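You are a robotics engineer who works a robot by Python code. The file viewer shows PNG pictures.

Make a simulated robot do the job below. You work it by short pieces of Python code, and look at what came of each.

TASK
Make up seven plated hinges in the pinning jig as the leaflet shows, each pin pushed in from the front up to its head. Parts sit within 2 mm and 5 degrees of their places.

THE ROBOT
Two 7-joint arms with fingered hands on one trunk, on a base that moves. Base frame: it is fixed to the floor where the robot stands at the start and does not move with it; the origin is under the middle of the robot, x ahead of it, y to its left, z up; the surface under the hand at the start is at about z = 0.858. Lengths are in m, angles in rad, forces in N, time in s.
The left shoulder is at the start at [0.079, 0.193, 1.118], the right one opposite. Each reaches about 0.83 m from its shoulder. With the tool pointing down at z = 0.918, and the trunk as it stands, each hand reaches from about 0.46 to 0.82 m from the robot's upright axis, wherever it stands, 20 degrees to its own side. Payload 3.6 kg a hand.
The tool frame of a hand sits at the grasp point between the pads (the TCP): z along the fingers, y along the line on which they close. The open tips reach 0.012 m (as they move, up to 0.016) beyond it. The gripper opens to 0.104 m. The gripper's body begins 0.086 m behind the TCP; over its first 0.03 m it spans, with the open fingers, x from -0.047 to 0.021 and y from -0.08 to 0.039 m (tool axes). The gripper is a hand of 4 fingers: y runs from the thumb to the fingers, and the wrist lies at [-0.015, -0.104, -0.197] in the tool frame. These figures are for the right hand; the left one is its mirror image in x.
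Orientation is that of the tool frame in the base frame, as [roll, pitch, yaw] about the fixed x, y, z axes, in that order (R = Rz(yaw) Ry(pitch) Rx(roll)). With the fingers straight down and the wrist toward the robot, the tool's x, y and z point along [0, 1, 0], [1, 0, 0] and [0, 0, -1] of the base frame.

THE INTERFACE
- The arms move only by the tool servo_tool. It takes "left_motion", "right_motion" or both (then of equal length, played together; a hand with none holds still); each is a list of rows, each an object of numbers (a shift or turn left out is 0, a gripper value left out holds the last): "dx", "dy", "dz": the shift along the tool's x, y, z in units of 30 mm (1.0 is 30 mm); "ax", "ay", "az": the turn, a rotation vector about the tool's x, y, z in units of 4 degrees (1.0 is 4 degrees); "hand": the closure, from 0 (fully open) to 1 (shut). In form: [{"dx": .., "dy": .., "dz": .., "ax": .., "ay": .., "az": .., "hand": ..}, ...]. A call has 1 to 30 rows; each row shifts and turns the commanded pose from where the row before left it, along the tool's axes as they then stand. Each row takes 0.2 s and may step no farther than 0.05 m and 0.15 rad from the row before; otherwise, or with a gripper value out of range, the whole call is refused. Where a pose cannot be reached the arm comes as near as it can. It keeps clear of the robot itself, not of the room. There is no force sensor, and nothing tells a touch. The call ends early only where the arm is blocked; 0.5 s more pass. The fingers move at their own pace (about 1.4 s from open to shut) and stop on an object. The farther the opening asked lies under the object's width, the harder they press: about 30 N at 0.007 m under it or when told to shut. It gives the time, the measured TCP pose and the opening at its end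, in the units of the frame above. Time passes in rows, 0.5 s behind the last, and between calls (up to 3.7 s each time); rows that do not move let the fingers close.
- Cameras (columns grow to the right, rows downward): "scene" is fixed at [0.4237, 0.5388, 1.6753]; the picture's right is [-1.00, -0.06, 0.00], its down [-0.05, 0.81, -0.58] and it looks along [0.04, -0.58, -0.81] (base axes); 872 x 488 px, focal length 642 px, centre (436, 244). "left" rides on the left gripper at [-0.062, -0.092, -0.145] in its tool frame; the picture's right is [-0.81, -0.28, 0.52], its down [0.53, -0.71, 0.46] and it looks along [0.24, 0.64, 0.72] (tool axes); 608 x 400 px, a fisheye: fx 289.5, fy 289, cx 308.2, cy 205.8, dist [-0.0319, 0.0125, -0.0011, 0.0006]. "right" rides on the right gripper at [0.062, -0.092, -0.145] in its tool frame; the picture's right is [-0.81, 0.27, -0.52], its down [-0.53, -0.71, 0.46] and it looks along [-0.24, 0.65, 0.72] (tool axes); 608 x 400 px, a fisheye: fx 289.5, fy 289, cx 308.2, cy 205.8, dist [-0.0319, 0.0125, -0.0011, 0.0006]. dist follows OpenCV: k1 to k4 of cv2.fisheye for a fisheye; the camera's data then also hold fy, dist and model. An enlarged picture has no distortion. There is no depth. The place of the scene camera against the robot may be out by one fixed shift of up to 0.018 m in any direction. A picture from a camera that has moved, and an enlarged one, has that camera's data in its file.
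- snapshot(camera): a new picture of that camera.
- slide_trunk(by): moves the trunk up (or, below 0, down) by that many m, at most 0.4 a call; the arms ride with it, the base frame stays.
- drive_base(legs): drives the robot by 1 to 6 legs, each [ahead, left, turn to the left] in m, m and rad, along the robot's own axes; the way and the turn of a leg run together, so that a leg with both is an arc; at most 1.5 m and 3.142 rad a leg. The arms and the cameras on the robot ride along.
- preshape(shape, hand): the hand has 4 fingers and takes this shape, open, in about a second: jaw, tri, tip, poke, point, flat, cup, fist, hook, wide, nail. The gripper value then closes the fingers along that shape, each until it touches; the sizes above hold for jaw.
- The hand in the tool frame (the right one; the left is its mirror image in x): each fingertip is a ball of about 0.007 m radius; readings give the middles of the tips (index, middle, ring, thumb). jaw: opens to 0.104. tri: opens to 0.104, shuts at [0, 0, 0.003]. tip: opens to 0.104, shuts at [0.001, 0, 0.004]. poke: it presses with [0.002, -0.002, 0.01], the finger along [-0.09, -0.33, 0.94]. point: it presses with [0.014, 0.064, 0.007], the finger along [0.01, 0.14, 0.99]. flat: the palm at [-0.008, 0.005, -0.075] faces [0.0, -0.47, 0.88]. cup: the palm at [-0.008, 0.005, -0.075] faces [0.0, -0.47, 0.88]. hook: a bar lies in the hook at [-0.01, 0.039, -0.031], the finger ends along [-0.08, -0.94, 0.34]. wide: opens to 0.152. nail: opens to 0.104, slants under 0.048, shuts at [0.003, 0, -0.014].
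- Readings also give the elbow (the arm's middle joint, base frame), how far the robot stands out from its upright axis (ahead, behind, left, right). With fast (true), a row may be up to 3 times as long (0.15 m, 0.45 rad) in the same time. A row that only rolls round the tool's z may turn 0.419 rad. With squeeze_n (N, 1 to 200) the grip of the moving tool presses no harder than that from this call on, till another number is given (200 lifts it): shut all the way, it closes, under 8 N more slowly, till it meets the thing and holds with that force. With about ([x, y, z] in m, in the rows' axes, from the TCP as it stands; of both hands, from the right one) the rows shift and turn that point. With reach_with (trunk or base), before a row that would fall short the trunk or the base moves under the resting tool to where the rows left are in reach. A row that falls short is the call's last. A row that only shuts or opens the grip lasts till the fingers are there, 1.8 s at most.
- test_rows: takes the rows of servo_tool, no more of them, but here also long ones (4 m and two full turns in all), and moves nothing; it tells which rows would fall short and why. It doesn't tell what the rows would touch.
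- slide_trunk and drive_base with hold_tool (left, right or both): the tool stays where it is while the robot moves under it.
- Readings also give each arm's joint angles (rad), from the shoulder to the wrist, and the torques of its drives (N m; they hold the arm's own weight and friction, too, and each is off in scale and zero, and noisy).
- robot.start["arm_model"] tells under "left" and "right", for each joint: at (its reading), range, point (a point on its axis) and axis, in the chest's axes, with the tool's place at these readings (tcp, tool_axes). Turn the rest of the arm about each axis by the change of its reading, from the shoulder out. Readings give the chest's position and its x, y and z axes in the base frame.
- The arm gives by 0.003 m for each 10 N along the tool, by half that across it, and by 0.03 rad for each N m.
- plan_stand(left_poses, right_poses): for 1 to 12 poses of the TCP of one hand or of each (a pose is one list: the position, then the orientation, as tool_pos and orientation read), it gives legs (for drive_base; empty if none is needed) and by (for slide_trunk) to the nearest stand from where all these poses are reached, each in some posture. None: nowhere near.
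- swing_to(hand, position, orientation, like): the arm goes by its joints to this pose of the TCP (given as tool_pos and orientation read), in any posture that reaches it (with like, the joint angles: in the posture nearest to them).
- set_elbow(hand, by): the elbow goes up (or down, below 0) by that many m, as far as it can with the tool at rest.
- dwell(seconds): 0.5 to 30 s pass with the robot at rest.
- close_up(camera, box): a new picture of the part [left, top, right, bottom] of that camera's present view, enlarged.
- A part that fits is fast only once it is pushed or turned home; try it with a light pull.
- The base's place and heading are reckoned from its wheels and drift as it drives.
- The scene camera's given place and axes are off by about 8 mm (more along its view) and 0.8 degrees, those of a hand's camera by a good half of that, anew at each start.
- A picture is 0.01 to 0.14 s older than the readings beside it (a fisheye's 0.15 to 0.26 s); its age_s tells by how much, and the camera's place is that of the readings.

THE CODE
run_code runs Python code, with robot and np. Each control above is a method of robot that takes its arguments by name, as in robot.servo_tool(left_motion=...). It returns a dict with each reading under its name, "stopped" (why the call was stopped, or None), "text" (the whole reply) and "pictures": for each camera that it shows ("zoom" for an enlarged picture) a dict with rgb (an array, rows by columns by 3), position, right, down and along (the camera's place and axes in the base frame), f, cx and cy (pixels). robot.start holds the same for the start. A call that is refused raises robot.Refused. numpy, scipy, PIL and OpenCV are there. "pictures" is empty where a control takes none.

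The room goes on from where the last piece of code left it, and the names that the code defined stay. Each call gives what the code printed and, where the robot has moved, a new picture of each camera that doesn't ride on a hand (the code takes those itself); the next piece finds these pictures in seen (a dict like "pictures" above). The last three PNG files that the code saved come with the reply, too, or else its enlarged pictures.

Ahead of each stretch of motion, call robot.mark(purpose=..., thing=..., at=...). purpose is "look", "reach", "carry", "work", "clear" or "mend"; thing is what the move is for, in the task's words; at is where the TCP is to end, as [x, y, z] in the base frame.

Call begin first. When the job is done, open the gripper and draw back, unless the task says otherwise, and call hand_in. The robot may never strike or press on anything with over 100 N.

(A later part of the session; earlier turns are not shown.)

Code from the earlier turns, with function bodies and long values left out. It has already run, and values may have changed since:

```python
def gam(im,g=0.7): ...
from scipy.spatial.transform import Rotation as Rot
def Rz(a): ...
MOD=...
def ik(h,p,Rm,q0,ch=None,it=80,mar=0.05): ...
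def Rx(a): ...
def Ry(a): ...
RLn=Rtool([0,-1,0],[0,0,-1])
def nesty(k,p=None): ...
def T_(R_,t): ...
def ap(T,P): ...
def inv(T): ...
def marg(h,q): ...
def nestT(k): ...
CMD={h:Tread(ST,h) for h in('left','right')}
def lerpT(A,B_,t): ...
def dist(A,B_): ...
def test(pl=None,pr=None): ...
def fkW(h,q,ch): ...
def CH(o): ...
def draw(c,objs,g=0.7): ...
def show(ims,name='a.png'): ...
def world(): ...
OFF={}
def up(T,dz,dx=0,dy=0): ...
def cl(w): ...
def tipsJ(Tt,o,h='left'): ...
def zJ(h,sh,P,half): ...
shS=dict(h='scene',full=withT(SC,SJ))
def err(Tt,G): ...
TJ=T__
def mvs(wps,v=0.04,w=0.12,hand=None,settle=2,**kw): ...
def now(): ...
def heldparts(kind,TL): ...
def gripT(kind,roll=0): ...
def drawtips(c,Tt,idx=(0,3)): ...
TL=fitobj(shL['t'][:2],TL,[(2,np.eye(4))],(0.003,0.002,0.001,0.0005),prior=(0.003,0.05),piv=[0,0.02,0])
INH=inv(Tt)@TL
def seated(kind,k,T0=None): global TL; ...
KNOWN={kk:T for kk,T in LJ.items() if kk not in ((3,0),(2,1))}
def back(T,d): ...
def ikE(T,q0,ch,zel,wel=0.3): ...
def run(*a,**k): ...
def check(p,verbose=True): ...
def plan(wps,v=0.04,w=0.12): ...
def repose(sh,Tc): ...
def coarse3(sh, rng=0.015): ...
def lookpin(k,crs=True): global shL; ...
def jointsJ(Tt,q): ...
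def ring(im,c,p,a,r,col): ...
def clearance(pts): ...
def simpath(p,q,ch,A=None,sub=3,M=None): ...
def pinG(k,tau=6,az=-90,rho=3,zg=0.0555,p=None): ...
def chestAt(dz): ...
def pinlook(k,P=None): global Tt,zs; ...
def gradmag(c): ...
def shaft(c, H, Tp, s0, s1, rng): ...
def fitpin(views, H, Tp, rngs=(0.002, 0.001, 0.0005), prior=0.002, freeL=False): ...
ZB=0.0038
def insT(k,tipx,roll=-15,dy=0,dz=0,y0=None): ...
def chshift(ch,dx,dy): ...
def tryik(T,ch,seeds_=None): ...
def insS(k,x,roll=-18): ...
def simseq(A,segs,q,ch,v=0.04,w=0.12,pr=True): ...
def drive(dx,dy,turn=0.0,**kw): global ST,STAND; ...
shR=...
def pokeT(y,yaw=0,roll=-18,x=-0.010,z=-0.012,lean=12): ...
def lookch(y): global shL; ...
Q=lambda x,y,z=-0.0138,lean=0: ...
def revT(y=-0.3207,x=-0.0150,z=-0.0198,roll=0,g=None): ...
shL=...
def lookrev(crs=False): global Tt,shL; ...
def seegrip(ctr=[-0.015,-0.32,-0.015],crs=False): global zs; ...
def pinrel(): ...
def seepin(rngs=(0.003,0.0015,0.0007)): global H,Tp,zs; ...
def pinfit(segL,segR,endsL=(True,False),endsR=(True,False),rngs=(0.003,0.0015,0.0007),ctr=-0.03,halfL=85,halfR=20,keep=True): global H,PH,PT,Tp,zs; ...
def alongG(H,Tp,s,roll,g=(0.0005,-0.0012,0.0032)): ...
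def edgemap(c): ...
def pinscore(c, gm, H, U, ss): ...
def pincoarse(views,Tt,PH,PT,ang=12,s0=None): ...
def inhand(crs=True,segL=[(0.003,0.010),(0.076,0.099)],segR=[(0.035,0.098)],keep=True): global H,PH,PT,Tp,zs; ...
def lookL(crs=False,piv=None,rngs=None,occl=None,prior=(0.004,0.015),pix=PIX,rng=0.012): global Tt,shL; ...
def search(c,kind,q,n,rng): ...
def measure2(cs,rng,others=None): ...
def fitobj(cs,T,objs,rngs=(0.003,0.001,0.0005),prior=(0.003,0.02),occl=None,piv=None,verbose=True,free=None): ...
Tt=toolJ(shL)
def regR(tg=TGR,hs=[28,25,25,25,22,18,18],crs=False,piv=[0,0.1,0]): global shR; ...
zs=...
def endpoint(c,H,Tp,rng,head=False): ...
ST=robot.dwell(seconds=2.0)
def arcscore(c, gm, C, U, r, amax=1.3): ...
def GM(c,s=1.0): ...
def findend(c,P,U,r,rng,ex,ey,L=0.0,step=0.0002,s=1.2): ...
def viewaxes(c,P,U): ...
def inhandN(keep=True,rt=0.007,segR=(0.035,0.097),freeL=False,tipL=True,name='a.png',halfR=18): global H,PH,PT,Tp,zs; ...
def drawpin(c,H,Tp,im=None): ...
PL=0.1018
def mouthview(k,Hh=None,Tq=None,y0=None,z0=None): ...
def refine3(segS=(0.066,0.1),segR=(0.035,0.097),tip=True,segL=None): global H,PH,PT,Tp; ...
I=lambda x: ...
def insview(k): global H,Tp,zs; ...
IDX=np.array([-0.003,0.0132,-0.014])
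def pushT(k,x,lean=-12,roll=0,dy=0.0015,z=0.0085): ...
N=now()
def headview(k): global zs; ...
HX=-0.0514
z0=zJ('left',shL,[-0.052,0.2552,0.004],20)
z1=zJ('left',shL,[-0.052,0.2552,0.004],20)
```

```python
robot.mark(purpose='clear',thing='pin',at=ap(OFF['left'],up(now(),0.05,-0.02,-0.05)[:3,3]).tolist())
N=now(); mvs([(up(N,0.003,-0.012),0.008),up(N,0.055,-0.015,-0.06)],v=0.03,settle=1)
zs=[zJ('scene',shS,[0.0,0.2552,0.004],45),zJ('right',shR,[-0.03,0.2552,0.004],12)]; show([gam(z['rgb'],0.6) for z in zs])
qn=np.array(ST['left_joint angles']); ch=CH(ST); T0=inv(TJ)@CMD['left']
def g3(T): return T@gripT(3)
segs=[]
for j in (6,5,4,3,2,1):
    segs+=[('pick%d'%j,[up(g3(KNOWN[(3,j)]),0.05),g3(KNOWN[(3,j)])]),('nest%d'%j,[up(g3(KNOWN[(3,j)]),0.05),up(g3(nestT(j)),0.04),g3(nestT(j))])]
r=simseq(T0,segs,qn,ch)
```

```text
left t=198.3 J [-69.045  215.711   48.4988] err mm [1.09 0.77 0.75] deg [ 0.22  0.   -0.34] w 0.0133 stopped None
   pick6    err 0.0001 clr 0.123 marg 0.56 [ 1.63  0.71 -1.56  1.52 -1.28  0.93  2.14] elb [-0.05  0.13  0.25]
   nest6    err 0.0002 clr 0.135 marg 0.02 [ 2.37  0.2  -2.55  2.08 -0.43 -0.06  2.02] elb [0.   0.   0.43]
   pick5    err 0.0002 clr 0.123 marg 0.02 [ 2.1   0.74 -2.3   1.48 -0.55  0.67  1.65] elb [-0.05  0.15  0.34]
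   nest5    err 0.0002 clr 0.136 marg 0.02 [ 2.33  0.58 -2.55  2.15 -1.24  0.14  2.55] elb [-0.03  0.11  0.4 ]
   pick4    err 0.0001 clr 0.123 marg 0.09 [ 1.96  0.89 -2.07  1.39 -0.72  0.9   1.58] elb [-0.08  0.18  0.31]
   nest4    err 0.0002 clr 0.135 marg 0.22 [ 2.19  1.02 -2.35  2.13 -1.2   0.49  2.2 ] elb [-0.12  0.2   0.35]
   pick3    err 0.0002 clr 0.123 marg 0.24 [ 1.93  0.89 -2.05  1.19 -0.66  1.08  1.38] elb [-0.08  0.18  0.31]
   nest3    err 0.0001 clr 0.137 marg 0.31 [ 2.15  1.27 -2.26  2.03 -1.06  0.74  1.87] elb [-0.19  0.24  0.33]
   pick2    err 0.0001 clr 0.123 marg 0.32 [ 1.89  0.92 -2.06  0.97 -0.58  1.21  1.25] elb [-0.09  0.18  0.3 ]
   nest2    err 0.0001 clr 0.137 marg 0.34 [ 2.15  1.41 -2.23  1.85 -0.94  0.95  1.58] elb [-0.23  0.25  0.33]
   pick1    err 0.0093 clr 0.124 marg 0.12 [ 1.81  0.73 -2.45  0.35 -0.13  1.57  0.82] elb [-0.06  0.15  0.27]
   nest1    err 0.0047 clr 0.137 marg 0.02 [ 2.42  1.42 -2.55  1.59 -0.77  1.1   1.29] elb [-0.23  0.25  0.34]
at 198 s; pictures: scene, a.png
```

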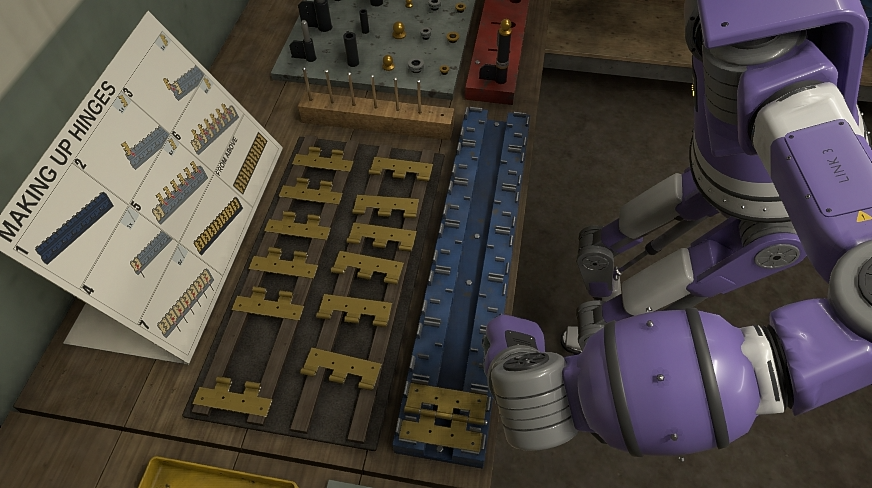

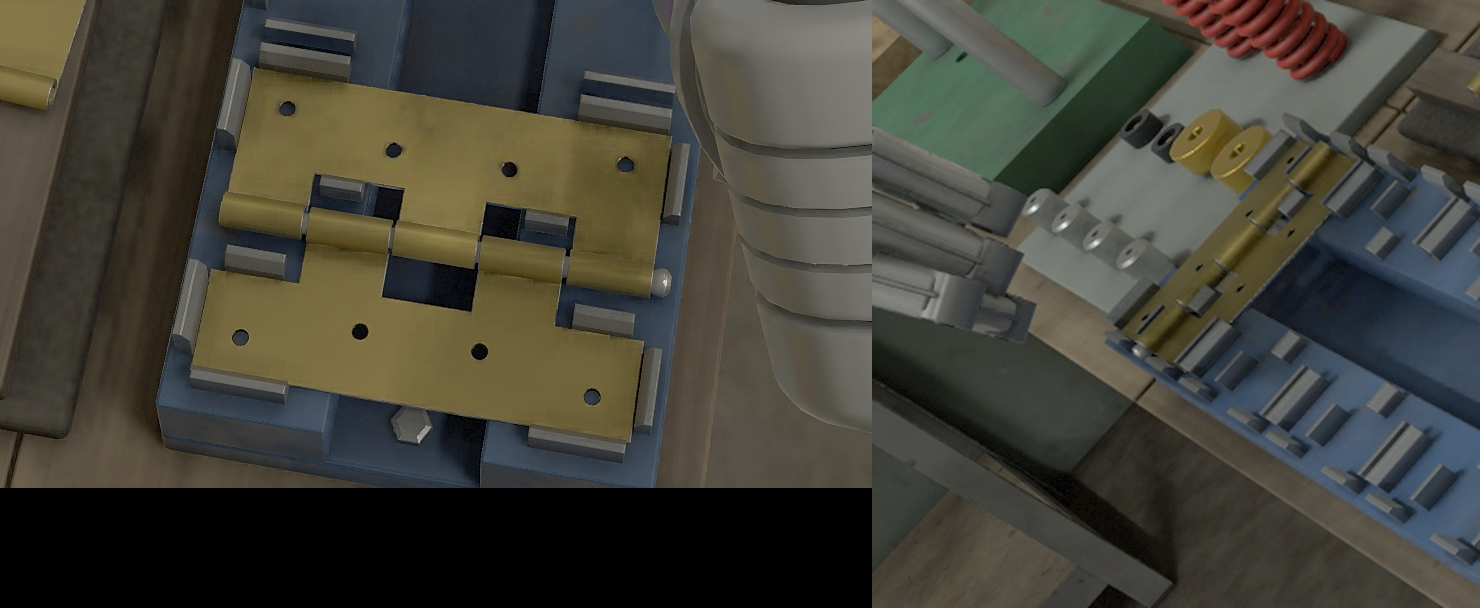

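```python
O=OFF['left']
W=[up(g3(KNOWN[(3,6)]),0.05),g3(KNOWN[(3,6)]),up(g3(KNOWN[(3,6)]),0.05),up(g3(nestT(6)),0.04),g3(nestT(6))]
_=test([O@x for x in W])
for dx,dy,dz in ((0,0,0.05),(0,0,0),(-0.04,-0.05,0.05),(0,-0.08,0.05),(0,-0.08,0.0),(-0.04,0,0.0)):
    c2=chshift(chestAt(dz),dx,dy); print(dx,dy,dz)
    rr=simseq(up(T0,dz-0.1,dx,dy),segs,qn,c2,pr=False); print('  ',[(x[0],round(x[1]*1000),round(x[2],2),round(x[3],2)) for x in rr])
```

```text
every row is in reach
left fingertips at the last pose, as now bent (base frame): [[0.37, -0.283, 0.896], [0.384, -0.266, 0.931], [0.4, -0.265, 0.938], [0.373, -0.255, 0.898]]
0 0 0.05
   [('pick6', 0, np.float64(0.11), np.float64(0.5)), ('nest6', 0, np.float64(0.12), np.float64(0.03)), ('pick5', 0, np.float64(0.12), np.float64(0.04)), ('nest5', 0, np.float64(0.14), np.float64(0.02)), ('pick4', 0, np.float64(0.12), np.float64(0.06)), ('nest4', 0, np.float64(0.13), np.float64(0.14)), ('pick3', 0, np.float64(0.12), np.float64(0.16)), ('nest3', 0, np.float64(0.14), np.float64(0.2)), ('pick2', 0, np.float64(0.12), np.float64(0.21)), ('nest2', 0, np.float64(0.14), np.float64(0.21)), ('pick1', 0, np.float64(0.12), np.float64(0.22)), ('nest1', 0, np.float64(0.14), np.float64(0.18))]
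0 0 0
   [('pick6', 0, np.float64(0.09), np.float64(0.44)), ('nest6', 0, np.float64(0.1), np.float64(0.11)), ('pick5', 0, np.float64(0.12), np.float64(0.11)), ('nest5', 0, np.float64(0.14), np.float64(0.04)), ('pick4', 0, np.float64(0.12), np.float64(0.06)), ('nest4', 0, np.float64(0.13), np.float64(0.05)), ('pick3', 0, np.float64(0.12), np.float64(0.07)), ('nest3', 0, np.float64(0.14), np.float64(0.06)), ('pick2', 0, np.float64(0.12), np.float64(0.08)), ('nest2', 0, np.float64(0.13), np.float64(0.02)), ('pick1', 0, np.float64(0.12), np.float64(0.06)), ('nest1', 0, np.float64(0.12), np.float64(0.02))]
-0.04 -0.05 0.05
   [('pick6', 0, np.float64(0.11), np.float64(0.61)), ('nest6', 0, np.float64(0.12), np.float64(0.21)), ('pick5', 0, np.float64(0.12), np.float64(0.23)), ('nest5', 0, np.float64(0.14), np.float64(0.29)), ('pick4', 0, np.float64(0.12), np.float64(0.31)), ('nest4', 0, np.float64(0.13), np.float64(0.35)), ('pick3', 0, np.float64(0.12), np.float64(0.36)), ('nest3', 0, np.float64(0.14), np.float64(0.38)), ('pick2', 0, np.float64(0.12), np.float64(0.38)), ('nest2', 0, np.float64(0.14), np.float64(0.37)), ('pick1', 51, np.float64(0.12), np.float64(0.02)), ('nest1', 50, np.float64(0.13), np.float64(0.02))]
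0 -0.08 0.05
   [('pick6', 0, np.float64(0.11), np.float64(0.59)), ('nest6', 0, np.float64(0.12), np.float64(0.02)), ('pick5', 0, np.float64(0.12), np.float64(0.05)), ('nest5', 0, np.float64(0.14), np.float64(0.13)), ('pick4', 0, np.float64(0.12), np.float64(0.15)), ('nest4', 0, np.float64(0.13), np.float64(0.19)), ('pick3', 0, np.float64(0.12), np.float64(0.2)), ('nest3', 0, np.float64(0.14), np.float64(0.21)), ('pick2', 0, np.float64(0.12), np.float64(0.21)), ('nest2', 0, np.float64(0.14), np.float64(0.19)), ('pick1', 46, np.float64(0.11), np.float64(0.02)), ('nest1', 44, np.float64(0.12), np.float64(0.02))]
0 -0.08 0.0
   [('pick6', 0, np.float64(0.1), np.float64(0.54)), ('nest6', 0, np.float64(0.11), np.float64(0.07)), ('pick5', 0, np.float64(0.12), np.float64(0.09)), ('nest5', 0, np.float64(0.14), np.float64(0.1)), ('pick4', 0, np.float64(0.12), np.float64(0.12)), ('nest4', 0, np.float64(0.13), np.float64(0.1)), ('pick3', 0, np.float64(0.12), np.float64(0.13)), ('nest3', 0, np.float64(0.13), np.float64(0.05)), ('pick2', 0, np.float64(0.12), np.float64(0.1)), ('nest2', 0, np.float64(0.13), np.float64(0.02)), ('pick1', 30, np.float64(0.11), np.float64(0.02)), ('nest1', 29, np.float64(0.12), np.float64(0.02))]
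-0.04 0 0.0
   [('pick6', 0, np.float64(0.09), np.float64(0.5)), ('nest6', 0, np.float64(0.1), np.float64(0.2)), ('pick5', 0, np.float64(0.12), np.float64(0.21)), ('nest5', 0, np.float64(0.14), np.float64(0.19)), ('pick4', 0, np.float64(0.12), np.float64(0.21)), ('nest4', 0, np.float64(0.13), np.float64(0.22)), ('pick3', 0, np.float64(0.12), np.float64(0.23)), ('nest3', 0, np.float64(0.14), np.float64(0.24)), ('pick2', 0, np.float64(0.12), np.float64(0.25)), ('nest2', 0, np.float64(0.14), np.float64(0.22)), ('pick1', 3, np.float64(0.11), np.float64(0.13)), ('nest1', 127, np.float64(0.07), np.float64(0.02))]
at 198 s; pictures: scene
```

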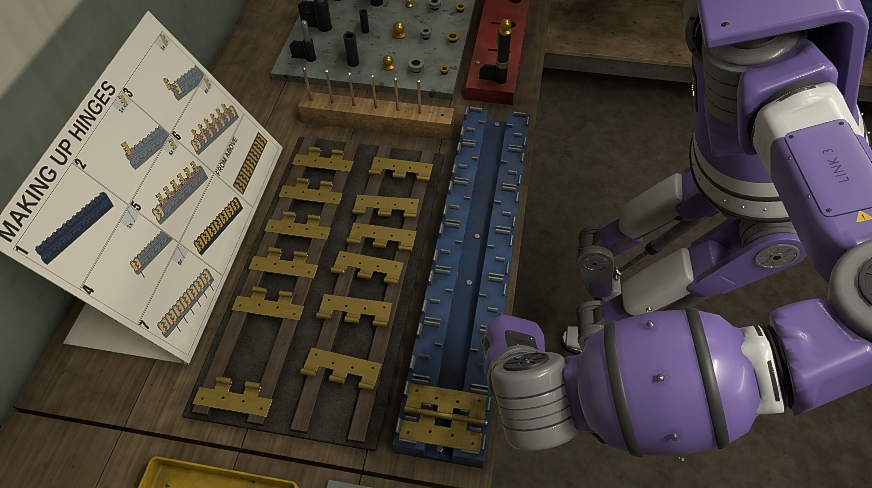

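```python
PIX=[(135,350),(215,350),(295,350),(375,350),(455,350),(350,275),(430,275),(345,195),(425,195),(330,115),(270,275)]
def goto(wps,hand=None,v=0.045,w=0.12,settle=2,**kw):
    p=plan(wps,v,w)
    if not check(p): print('CHECK FAILED'); return False
    p=p+[p[-1]]*settle; run(pl=p,hl=None if hand is None else [cl(hand)]+[None]*(len(p)-1),**kw); return not ST['stopped']
kk=(3,6); G=g3(KNOWN[kk])
robot.mark(purpose='reach',thing='3-knuckle leaf',at=ap(OFF['left'],G[:3,3]).tolist())
if goto([up(G,0.06,-0.02,0.04),(up(G,0.025),0.02)],hand=0.047):
    lookL(True); err(Tt,G); print(ST['left_fingertips'])
    im=draw(shL['full'],world()); z=zJ('left',shL,ap(KNOWN[kk],[-0.01,-0.016,0]),80); z2=zJ('right',shR,KNOWN[kk][:3,3]+[0,-0.016,0.01],20)
    show([im,draw(z,world()),drawtips(z2,Tt)])
```

```text
sim: rows 13 err 0.0001 clear 0.146 margin 0.58 q [ 1.68  0.74 -1.55  1.56 -1.26  0.96  2.16] elbow [-0.056  0.135  0.259]
left t=201.4 J [ 146.5109 -151.4962    1.3384] err mm [ 1.09 -2.65 -0.41] deg [-0.13 -0.13 -0.42] w 0.0486 stopped None
  coarse [-2. -7. -5.]
  fit n=647 holes=11 med=0.017mm d [-0.74  0.55  1.21] [0.46 0.1  0.17] sd [0.06 0.05 0.11]
  at [ 147.18 -146.83    5.68] off goal mm [ 2.75  6.47 28.74] deg [-0.46 -0.1  -0.17]
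[[-0.0009, 0.0304, -0.0135], [0.0088, -0.0053, -0.048], [0.0253, -0.007, -0.0552], [-0.0016, -0.0301, -0.014]]
at 201 s; pictures: scene, a.png
```

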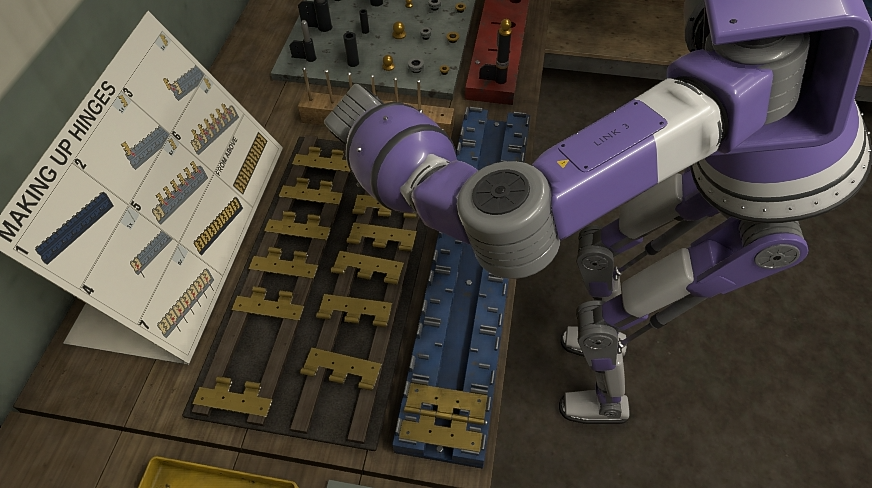

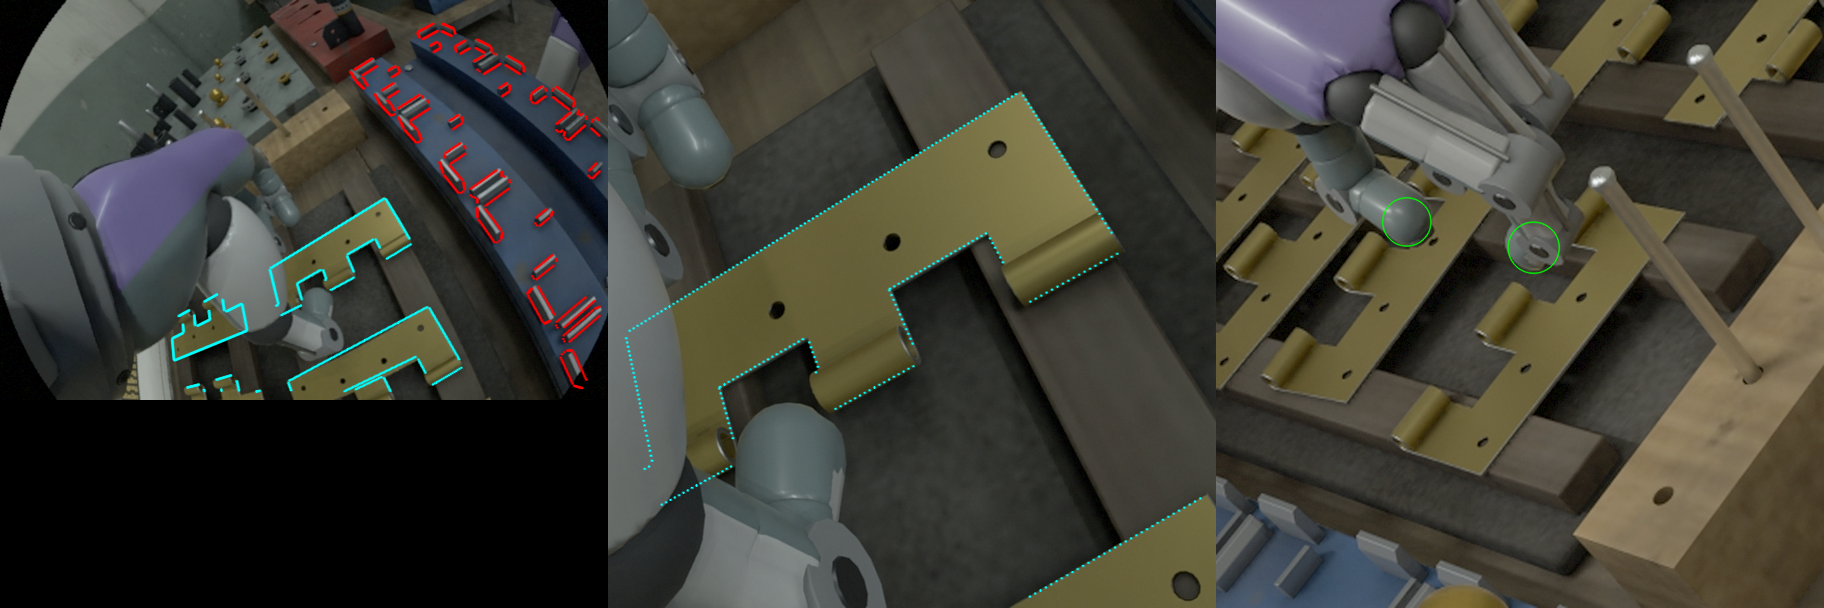

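```python
def gripT(kind,roll=0): return T_(RLn,[0.0025,0.0247,-0.0082]) if kind==2 else T_(RLn,[0.0018,-0.0163,-0.008])
G=g3(KNOWN[kk])
goto([up(G,0.010),(G,0.007)],v=0.012); lookL(); err(Tt,G)
def pickview(kk,T=None):
    T=KNOWN[kk] if T is None else T; sg=-1 if kk[0]==3 else 1
    z=zJ('left',shL,ap(T,[-0.01,sg*0.016,0]),85); z2=zJ('right',shR,ap(T,[0,sg*0.016,0.003]),18)
    show([draw(z,[(kk[0],T,(0,255,0))]),draw(z2,[(kk[0],T,(0,255,0))])]); print('  tips in leaf',np.round(ap(inv(T),tipsJ(Tt,ST))[[0,3]]*1000,1).tolist())
pickview(kk)
```

```text
sim: rows 5 err 0.0000 clear 0.122 margin 0.85 q [ 1.67  0.7  -1.62  1.53 -1.25  0.89  2.14] elbow [-0.049  0.136  0.252]
left t=202.9 J [ 142.5318 -157.3498  -28.2653] err mm [ 0.68 -2.01 -0.27] deg [-0.   -0.08  0.05] w 0.0486 stopped None
  fit n=515 holes=8 med=0.016mm d [-0.58 -2.36 -0.35] [ 0.04  0.07 -0.41] sd [0.06 0.05 0.1 ]
  at [ 144.3  -150.94  -23.71] off goal mm [0.56 2.36 0.35] deg [-0.04 -0.07  0.41]
  tips in leaf [[1.7, -44.3, 5.9], [0.5, 16.2, 6.3]]
at 203 s; pictures: scene, a.png
```

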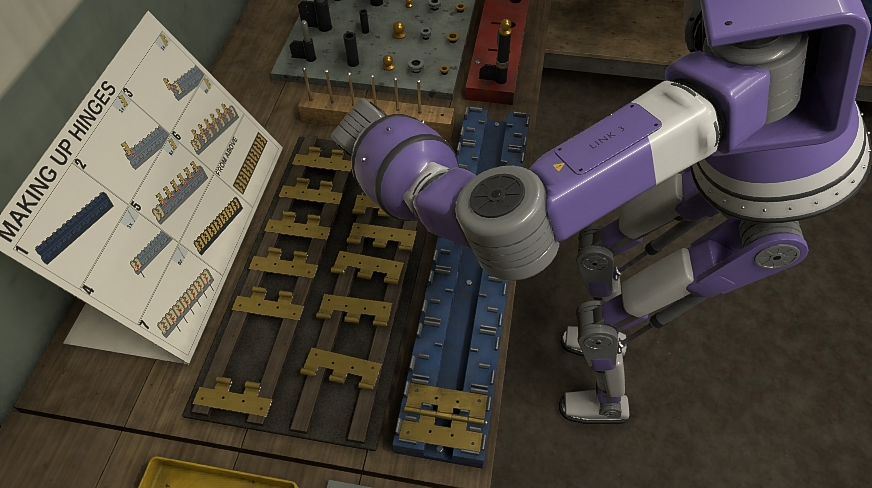

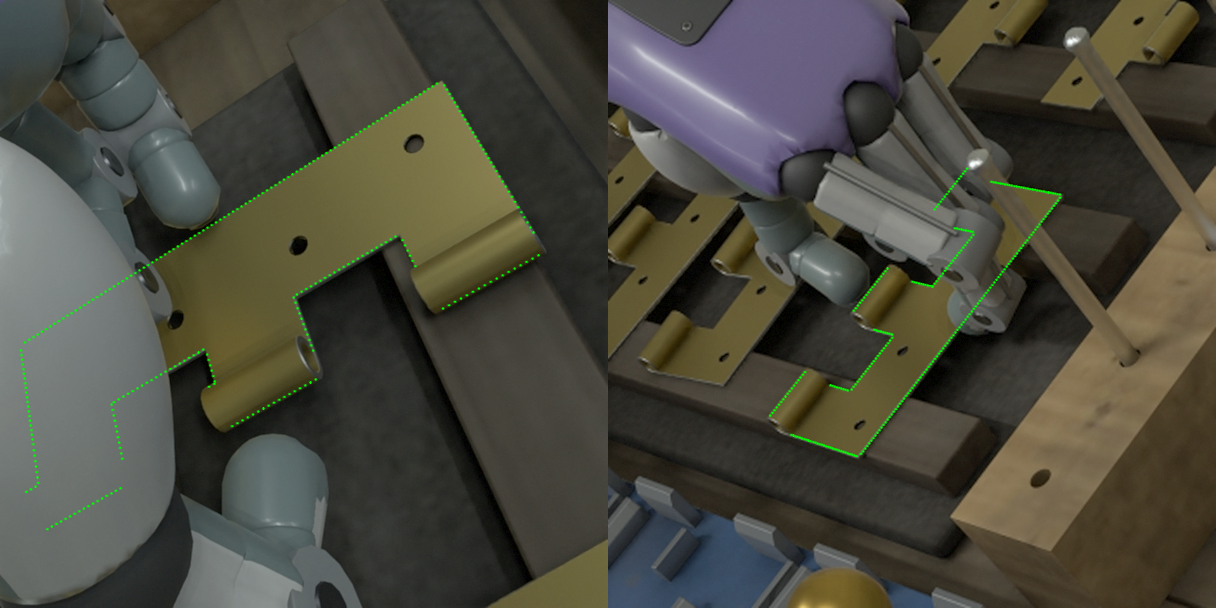

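```python
def shut(G=None,n=5):
    p=[CMD['left']] if G is None else plan([G],v=0.003)
    run(pl=p+[p[-1]]*3,hl=[None]*len(p)+[1.0,None,None],squeeze_n=n)
def leafinhand(kind,T0,rngs=(0.004,0.002,0.001,0.0005)):
    global TL,INH
    sg=-1 if kind==3 else 1
    zt=[zJ('left',shL,ap(T0,[-0.012,sg*0.016,0]),80),zJ('left',shL,ap(T0,[-0.033,sg*0.018,0]),50)]
    TL=fitobj(zt,T0,[(kind,np.eye(4))],rngs,prior=(0.003,0.05),piv=[0,sg*0.018,0]); INH=inv(Tt)@TL
    print('  tool in leaf',np.round(inv(INH)[:3,3]*1000,2),np.round(np.degrees(Rot.from_matrix(inv(INH)[:3,:3]@RLn.T).as_rotvec()),2),'tips',np.round(ap(inv(TL),tipsJ(Tt,ST))[[0,3]]*1000,1).tolist())
    z2=zJ('right',shR,ap(TL,[0,sg*0.016,0.003]),18); show([draw(zt[0],[(kind,TL,(0,255,0))]),draw(z2,[(kind,TL,(0,255,0))])])
shut(G); T0=KNOWN.pop(kk); INH=inv(G)@T0
robot.mark(purpose='carry',thing='3-knuckle leaf',at=ap(OFF['left'],(nestT(6)@inv(INH))[:3,3]).tolist())
goto([up(now(),0.014)],v=0.007); lookL(occl=heldparts(3,now()@INH)); leafinhand(3,Tt@INH)
```

```text
left t=205.1 J [ 142.344  -157.4717  -28.8652] err mm [ 1.32  0.16 -0.52] deg [-0.11 -0.13  0.  ] w 0.035 stopped None
  sim: rows 4 err 0.0000 clear 0.124 margin 0.84 q [ 1.69  0.71 -1.61  1.55 -1.25  0.91  2.16] elbow [-0.05   0.139  0.258]
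left t=206.4 J [ 141.6747 -157.5813  -14.4642] err mm [ 0.58  0.18 -0.12] deg [-0.12 -0.19  0.  ] w 0.0349 stopped None
  fit n=466 holes=8 med=0.014mm d [ 0.05 -0.88  0.37] [0.06 0.14 0.13] sd [0.07 0.04 0.15]
  fit n=177 holes=3 med=0.028mm d [-1.17  1.47 -1.07] [-0.21 -1.25  1.46] sd [0.06 0.16 0.22]
  tool in leaf [  2.83 -17.82  -6.99] [ 0.21  1.25 -1.46] tips [[0.3, -42.2, 6.2], [1.5, 7.9, 7.8]]
at 206 s; pictures: scene, a.png
```

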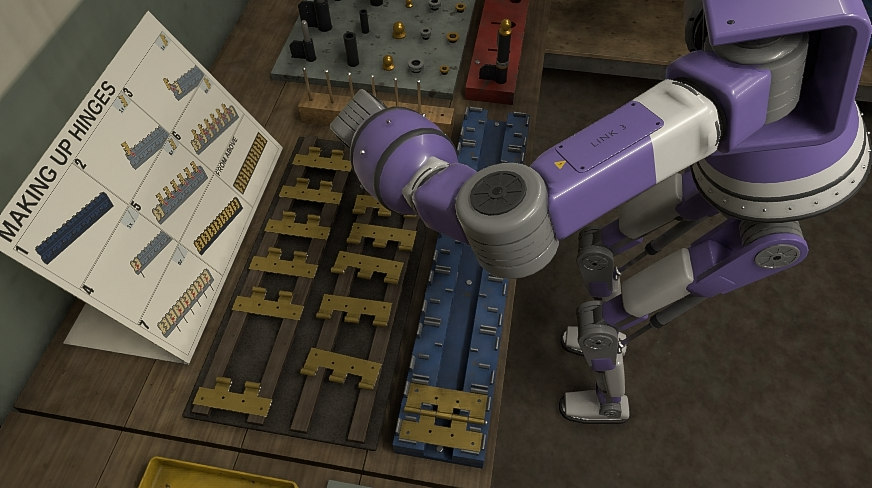

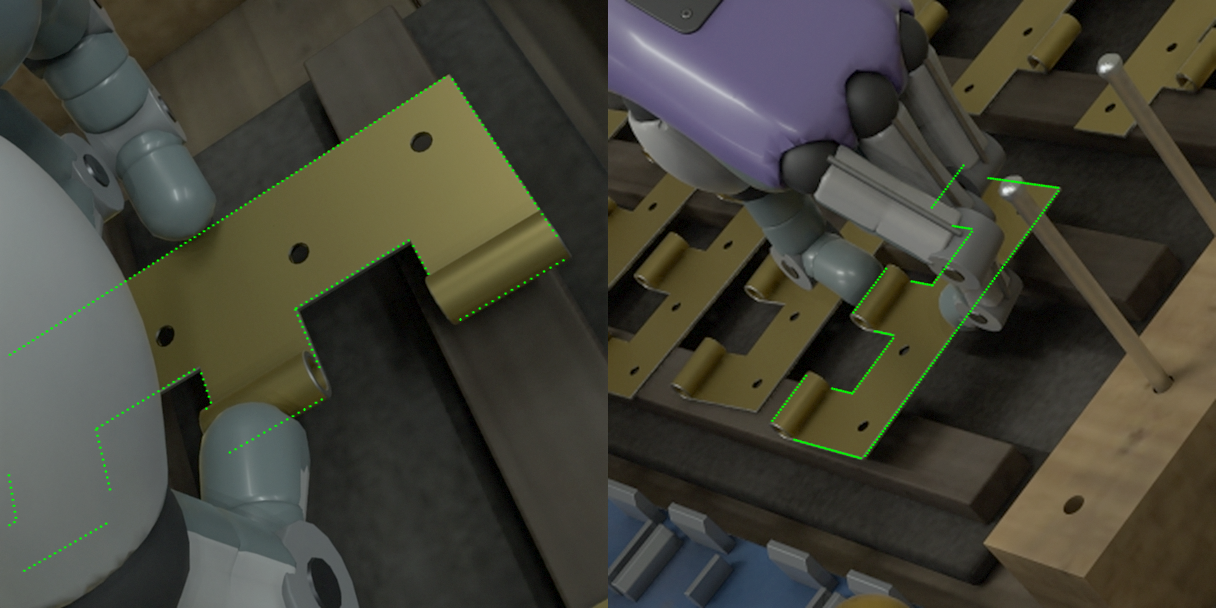

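```python
def nestG(k,h): return up(nestT(k),h)@inv(INH)
def overnest(kind,k,crs=True):
    lookL(crs,occl=heldparts(kind,now()@INH),piv=[0,nesty(k),0]); leafinhand(kind,Tt@INH); err(TL,nestT(k))
k=6; N=now()
if goto([(up(N,0.025,-0.015),0.02),up(nestG(k,0.035),0,0.03,0.07),(nestG(k,0.018),0.02)],v=0.035): overnest(3,k)
```

```text
sim: rows 11 err 0.0002 clear 0.141 margin 0.07 q [ 2.39  0.21 -2.5   2.06 -0.92  0.03  2.55] elbow [0.001 0.009 0.434]
left t=209.1 J [  -0.7228 -279.4964    7.0662] err mm [-1.59  0.1  -0.59] deg [ 0.02 -0.07  0.04] w 0.0349 stopped None
  coarse [-4. -2. -3.]
  fit n=426 holes=0 med=0.050mm d [ 0.96 -0.01  2.24] [-0.43 -0.45  0.05] sd [0.07 0.07 0.2 ]
  fit n=161 holes=3 med=0.017mm d [ 0.07 -0.01 -0.16] [ 0.07 -0.47  0.11] sd [0.06 0.16 0.22]
  tool in leaf [  2.7  -17.82  -6.86] [ 0.14  1.72 -1.56] tips [[0.2, -42.2, 6.4], [1.5, 7.9, 8.0]]
  at [   3.22 -253.73   18.61] off goal mm [ 3.22  1.85 18.61] deg [ 0.5  -0.03  0.05]
at 209 s; pictures: scene, a.png
```

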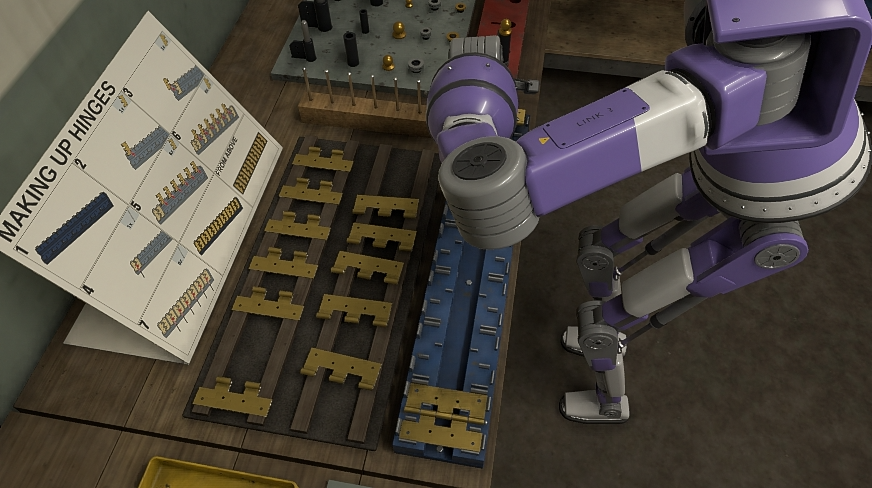

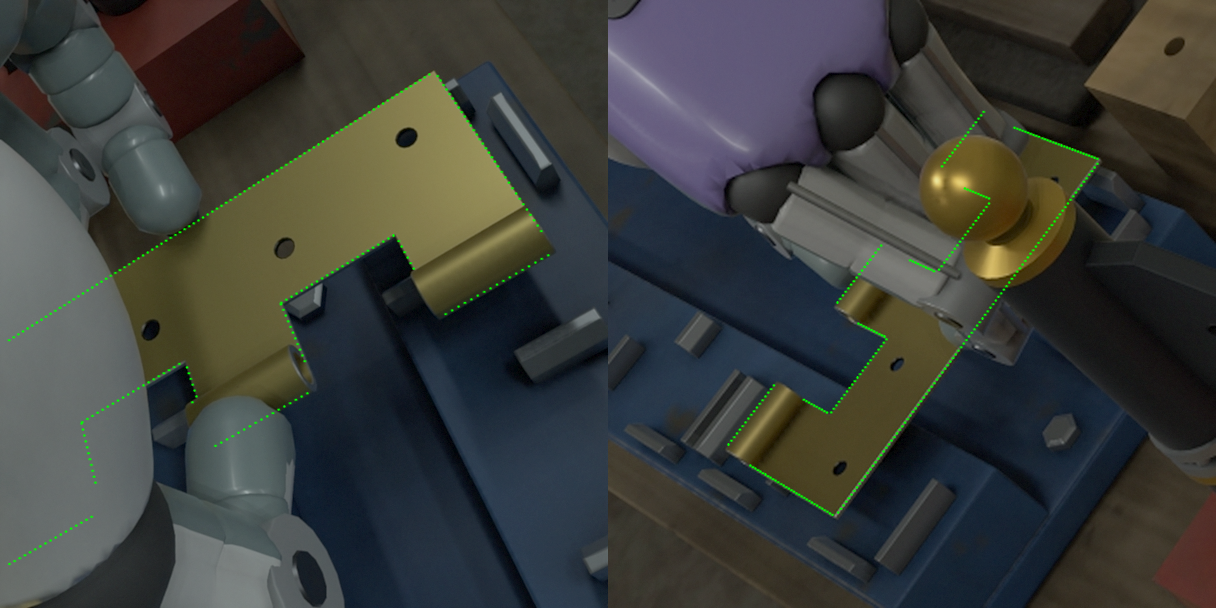

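```python
goto([up(nestG(k,0.016),0,-0.0012),up(nestG(k,0.0078),0,-0.001)],v=0.005); overnest(3,k,False)
```

```text
sim: rows 5 err 0.0000 clear 0.038 margin 0.25 q [ 0.74  0.17 -0.61  2.06 -2.25  1.73  2.52] elbow [-0.161 -0.006  0.05 ]
left t=210.6 J [  -2.4992 -281.6037   -2.0346] err mm [ 0.83 -0.31  0.96] deg [-0.02 -0.13  0.1 ] w 0.0349 stopped None
  fit n=499 holes=0 med=0.053mm d [-0.98  0.26 -1.16] [-0.08  0.13 -0.06] sd [0.07 0.06 0.15]
  fit n=164 holes=3 med=0.015mm d [ 0.01 -0.05 -0.06] [-0.03 -0.04  0.01] sd [0.06 0.15 0.21]
  tool in leaf [  2.69 -17.77  -6.8 ] [ 0.16  1.76 -1.57] tips [[0.2, -42.1, 6.4], [1.5, 7.9, 8.0]]
  at [  -0.03 -255.91    8.9 ] off goal mm [-0.03 -0.32  8.9 ] deg [ 0.05 -0.17  0.06]
at 211 s; pictures: scene, a.png
```

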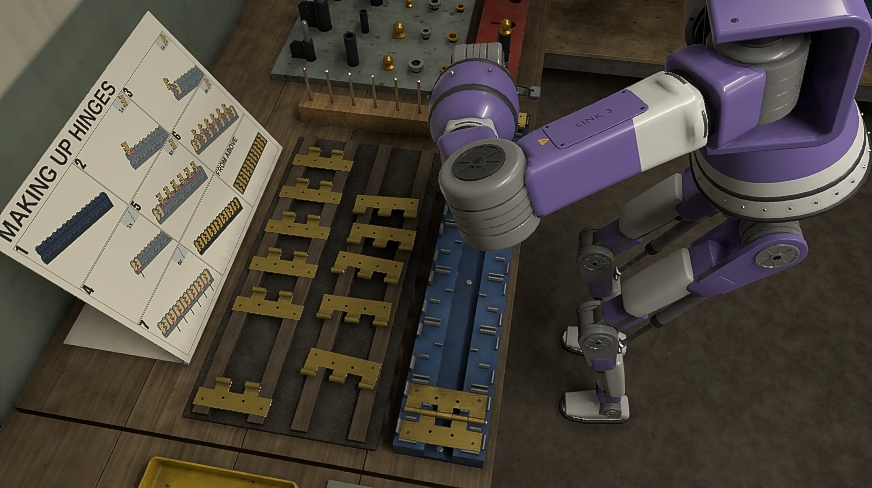

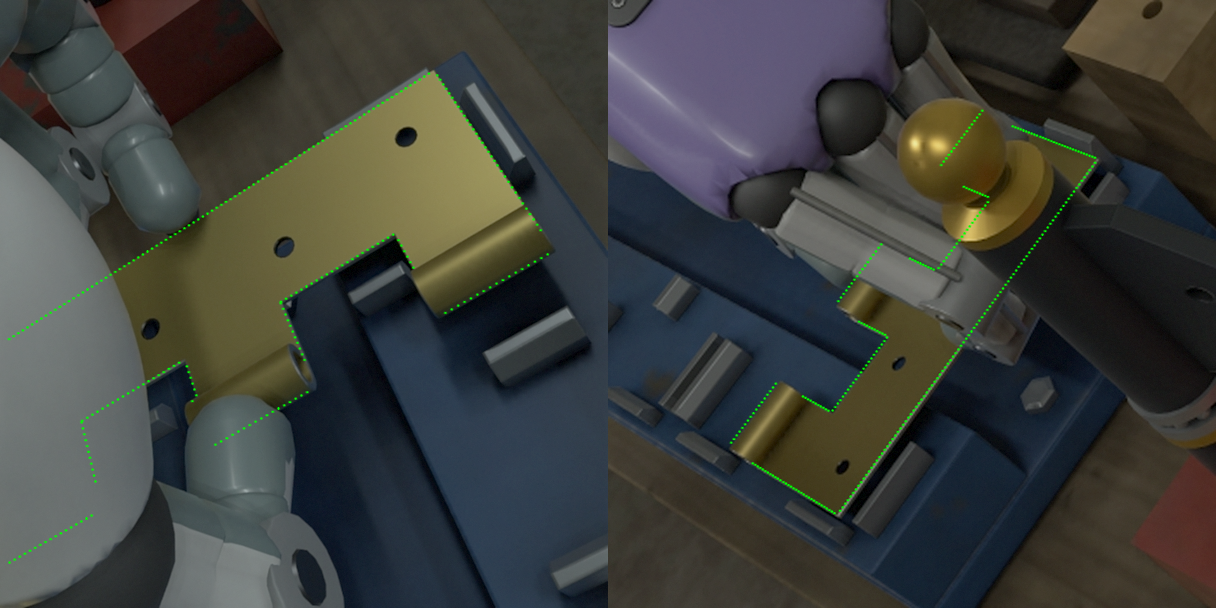

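```python
print(ST['left_joint angles'])
mvs([up(nestG(k,0.0045),0,-0.0003),nestG(k,0.0004)],v=0.0035,settle=1)
run(pl=[CMD['left']]*2,hl=[cl(0.047),None])
def seatcheck(kind,k):
    lookL(occl=heldparts(kind,nestT(k)),piv=[0,nesty(k),0]); leafinhand(kind,nestT(k)); err(TL,nestT(k))
    ok=np.abs(TL[:3,3]-nestT(k)[:3,3]).max()<0.001 and dist(TL,nestT(k))[1]<0.02
    if ok: KNOWN[(kind,10+k)]=T_(Rz(np.arctan2(TL[1,0],TL[0,0])),[TL[0,3],TL[1,3],0])
    print('  seated' if ok else '  NOT SEATED'); return ok
seatcheck(3,k); print(ST['left_joint angles'])
```

```text
[1.724, 0.583, -1.758, 2.065, -1.801, 0.749, 2.993]
left t=211.9 J [  -3.2305 -280.6648  -11.4316] err mm [0.2  0.43 0.05] deg [ 0.07 -0.31  0.11] w 0.035 stopped None
left t=213.5 J [  -3.0614 -281.2472  -12.2329] err mm [ 0.3  -0.17 -0.75] deg [ 0.07 -0.31  0.11] w 0.0463 stopped None
  fit n=547 holes=0 med=0.051mm d [0.88 0.39 0.72] [-0.06  0.16 -0.05] sd [0.06 0.06 0.14]
  fit n=139 holes=3 med=0.027mm d [-0.34 -0.16 -0.36] [0.77 0.03 0.03] sd [0.06 0.17 0.23]
  tool in leaf [  2.19 -18.09  -6.77] [-0.54  1.56 -1.56] tips [[1.0, -47.5, 8.0], [2.7, 12.8, 8.2]]
  at [  -0.35 -255.75   -0.12] off goal mm [-0.35 -0.16 -0.12] deg [0.77 0.03 0.03]
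  seated
[1.703, 0.579, -1.765, 2.053, -1.82, 0.74, 2.986]
at 214 s; pictures: scene, a.png
```

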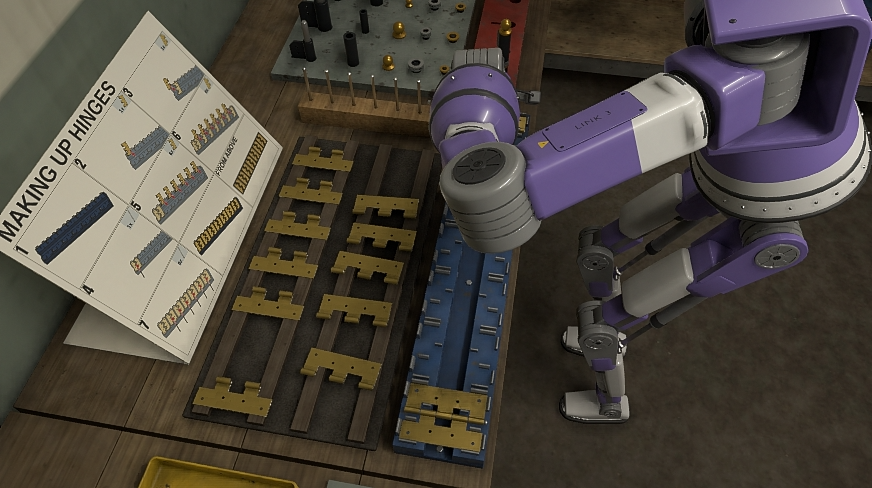

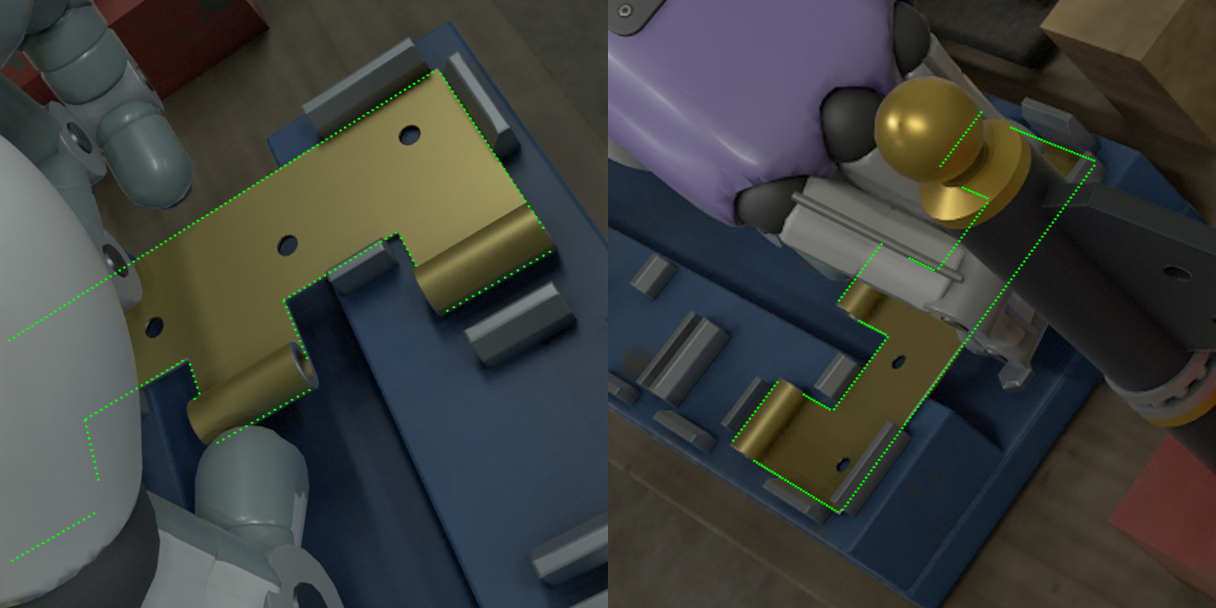

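```python
def simpath(p,q,ch,A=None,sub=3,M=None,lim=2.98):
    out=[]; A=A if A is not None else p[0]; M=inv(OFF['left']) if M is None else M; m=MOD['left']; rng0=m['rng'].copy()
    for T in p:
        for s_ in range(1,sub+1):
            Ti=lerpT(A,T,s_/sub); q1,e=ik('left',Ti[:3,3],Ti[:3,:3],q,ch,mar=0.01)
            L_=max(lim,min(abs(q[6]),2.99))
            if abs(q1[6])>L_+1e-6:
                m['rng'][6]=[-L_-0.02,L_+0.02]; q2=q1.copy(); q2[6]=np.clip(q2[6],-L_,L_); q2,e2=ik('left',Ti[:3,3],Ti[:3,:3],q2,ch,mar=0.02); m['rng'][:]=rng0
                if e2<1e-3: q1,e=q2,e2
            q=q1
        A=T; Tw,pts=fkW('left',q,ch); out.append((q.copy(),e,ap(M,pts),ap(M,Tw[:3,3])))
    return out
def check(p,verbose=True):
    q0=np.array(ST['left_joint angles']); ch=CH(ST); D=fkW('left',q0,ch)[0]@inv(CMD['left']); r=[]
    for lim in (2.98,2.55):
        S=simpath([D@T for T in p],q0,ch,D@CMD['left'],lim=lim); r.append((max(s[1] for s in S),min(clearance(s[2]) for s in S),min(marg('left',s[0]) for s in S),S[-1][0]))
    if verbose: print('  sim: rows',len(p),'err %.4f clear %.3f/%.3f margin %.2f'%(r[0][0],r[0][1],r[1][1],r[0][2]),'q',np.round(r[0][3],2))
    return r[0][0]<0.001 and min(r[0][1],r[1][1])>0.015
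NAME={3:'3-knuckle leaf',2:'2-knuckle leaf'}; OPEN={3:0.047,2:0.030}
def refit(kk):
    T=KNOWN[kk]; sg=-1 if kk[0]==3 else 1
    zt=[zJ('left',shL,ap(T,[-0.012,sg*0.016,0]),80),zJ('left',shL,ap(T,[-0.033,sg*0.018,0]),50)]
    T2=fitobj(zt,T,[(kk[0],np.eye(4))],(0.003,0.0015,0.0008,0.0005),prior=(0.003,0.003,0.001,0.003,0.003,0.03),piv=[0,sg*0.018,0]); KNOWN[kk]=T2
def pick(kk,k,rise=0.03):
    global G,INH
    kind=kk[0]; G=KNOWN[kk]@gripT(kind); N=now()
    robot.mark(purpose='reach',thing=NAME[kind],at=ap(OFF['left'],G[:3,3]).tolist())
    wps=([(up(N,rise*0.6,0,0.001),0.012),up(N,rise+0.012,0.015)] if rise else [])+[up(G,0.05,-0.015),(up(G,0.022),0.02)]
    if not goto(wps,hand=OPEN[kind]): return False
    lookL(True); refit(kk); G=KNOWN[kk]@gripT(kind); err(Tt,G)
    if np.abs((Tt[:3,3]-G[:3,3])[:2]).max()>0.013: print('far off'); return False
    if not goto([up(G,0.011),(G,0.007)],v=0.012): return False
    lookL(); refit(kk); G=KNOWN[kk]@gripT(kind); err(Tt,G); d=Tt[:3,3]-G[:3,3]
    if abs(d[2])>0.0025 or abs(d[0])>0.004 or abs(d[1])>0.004: pickview(kk); print('off at the grip'); return False
    shut(G if (abs(d[2])>0.0006 or np.abs(d[:2]).max()>0.0012) else None); T0=KNOWN.pop(kk); INH=inv(now())@T0
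    robot.mark(purpose='carry',thing=NAME[kind],at=ap(OFF['left'],(nestT(k)@inv(INH))[:3,3]).tolist())
    mvs([up(now(),0.014)],v=0.007); lookL(occl=heldparts(kind,now()@INH)); leafinhand(kind,Tt@INH)
    d,a=dist(inv(INH),gripT(kind)); print('  held: off %.1f mm %.1f deg'%(d*1000,np.degrees(a))); return d<0.005 and a<0.1
ok=pick((3,5),5); print(ok,ST['left_joint angles'])
```

```text
sim: rows 11 err 0.0001 clear 0.140/0.140 margin 0.02 q [ 1.67  0.88 -1.58  1.55 -1.17  0.94  2.04]
left t=216.2 J [144.7703 -79.7793  -6.5267] err mm [-0.55 -1.36  1.78] deg [ 0.07  0.18 -0.22] w 0.0463 stopped None
  coarse [ 4.  2. -1.]
  fit n=644 holes=11 med=0.015mm d [-0.36  1.07  2.19] [ 0.48 -0.27  0.29] sd [0.06 0.05 0.13]
  fit n=200 holes=3 med=0.017mm d [-0.02  0.02  0.06] [ 0.02  0.05 -0.01] sd [0.07 0.15 0.25]
  at [147.26 -74.48  -3.2 ] off goal mm [-3.63 -3.08 20.79] deg [-0.49  0.23 -0.29]
  sim: rows 5 err 0.0000 clear 0.123/0.123 margin 0.97 q [ 1.65  0.85 -1.59  1.49 -1.16  0.93  2.  ]
left t=217.7 J [149.4869 -75.7418 -30.5277] err mm [ 0.65 -0.62 -1.44] deg [ 0.17 -0.02 -0.05] w 0.0463 stopped None
  fit n=551 holes=9 med=0.018mm d [-0.46  0.7   0.31] [-0.14  0.23 -0.25] sd [0.08 0.06 0.13]
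  fit n=187 holes=3 med=0.018mm d [-0.01 -0.02  0.03] [ 0.03 -0.01 -0.04] sd [0.07 0.2  0.27]
  at [151.36 -72.09 -24.3 ] off goal mm [ 0.48 -0.68 -0.33] deg [ 0.1  -0.22  0.29]
left t=219.3 J [149.4515 -75.4441 -30.4271] err mm [ 0.65 -0.32 -1.34] deg [ 0.06 -0.02 -0.05] w 0.0352 stopped None
left t=221.0 J [149.5481 -76.0659 -16.2284] err mm [ 0.63 -0.95 -1.14] deg [ 0.17 -0.02 -0.05] w 0.0266 stopped None
  fit n=525 holes=9 med=0.016mm d [0.4  0.08 1.12] [-0.01  0.03  0.01] sd [0.1  0.06 0.22]
  fit n=175 holes=3 med=0.021mm d [  0.63  -6.24 -13.02] [ 0.21  0.14 -1.42] sd [0.09 0.18 0.25]
  tool in leaf [  1.41 -10.72   4.66] [-0.12 -0.36  1.71] tips [[-0.9, -29.9, 18.7], [-1.3, 10.4, 20.6]]
  held: off 13.8 mm 1.8 deg
False [1.672, 0.867, -1.587, 1.518, -1.173, 0.941, 2.028]
at 222 s; pictures: scene, a.png
```

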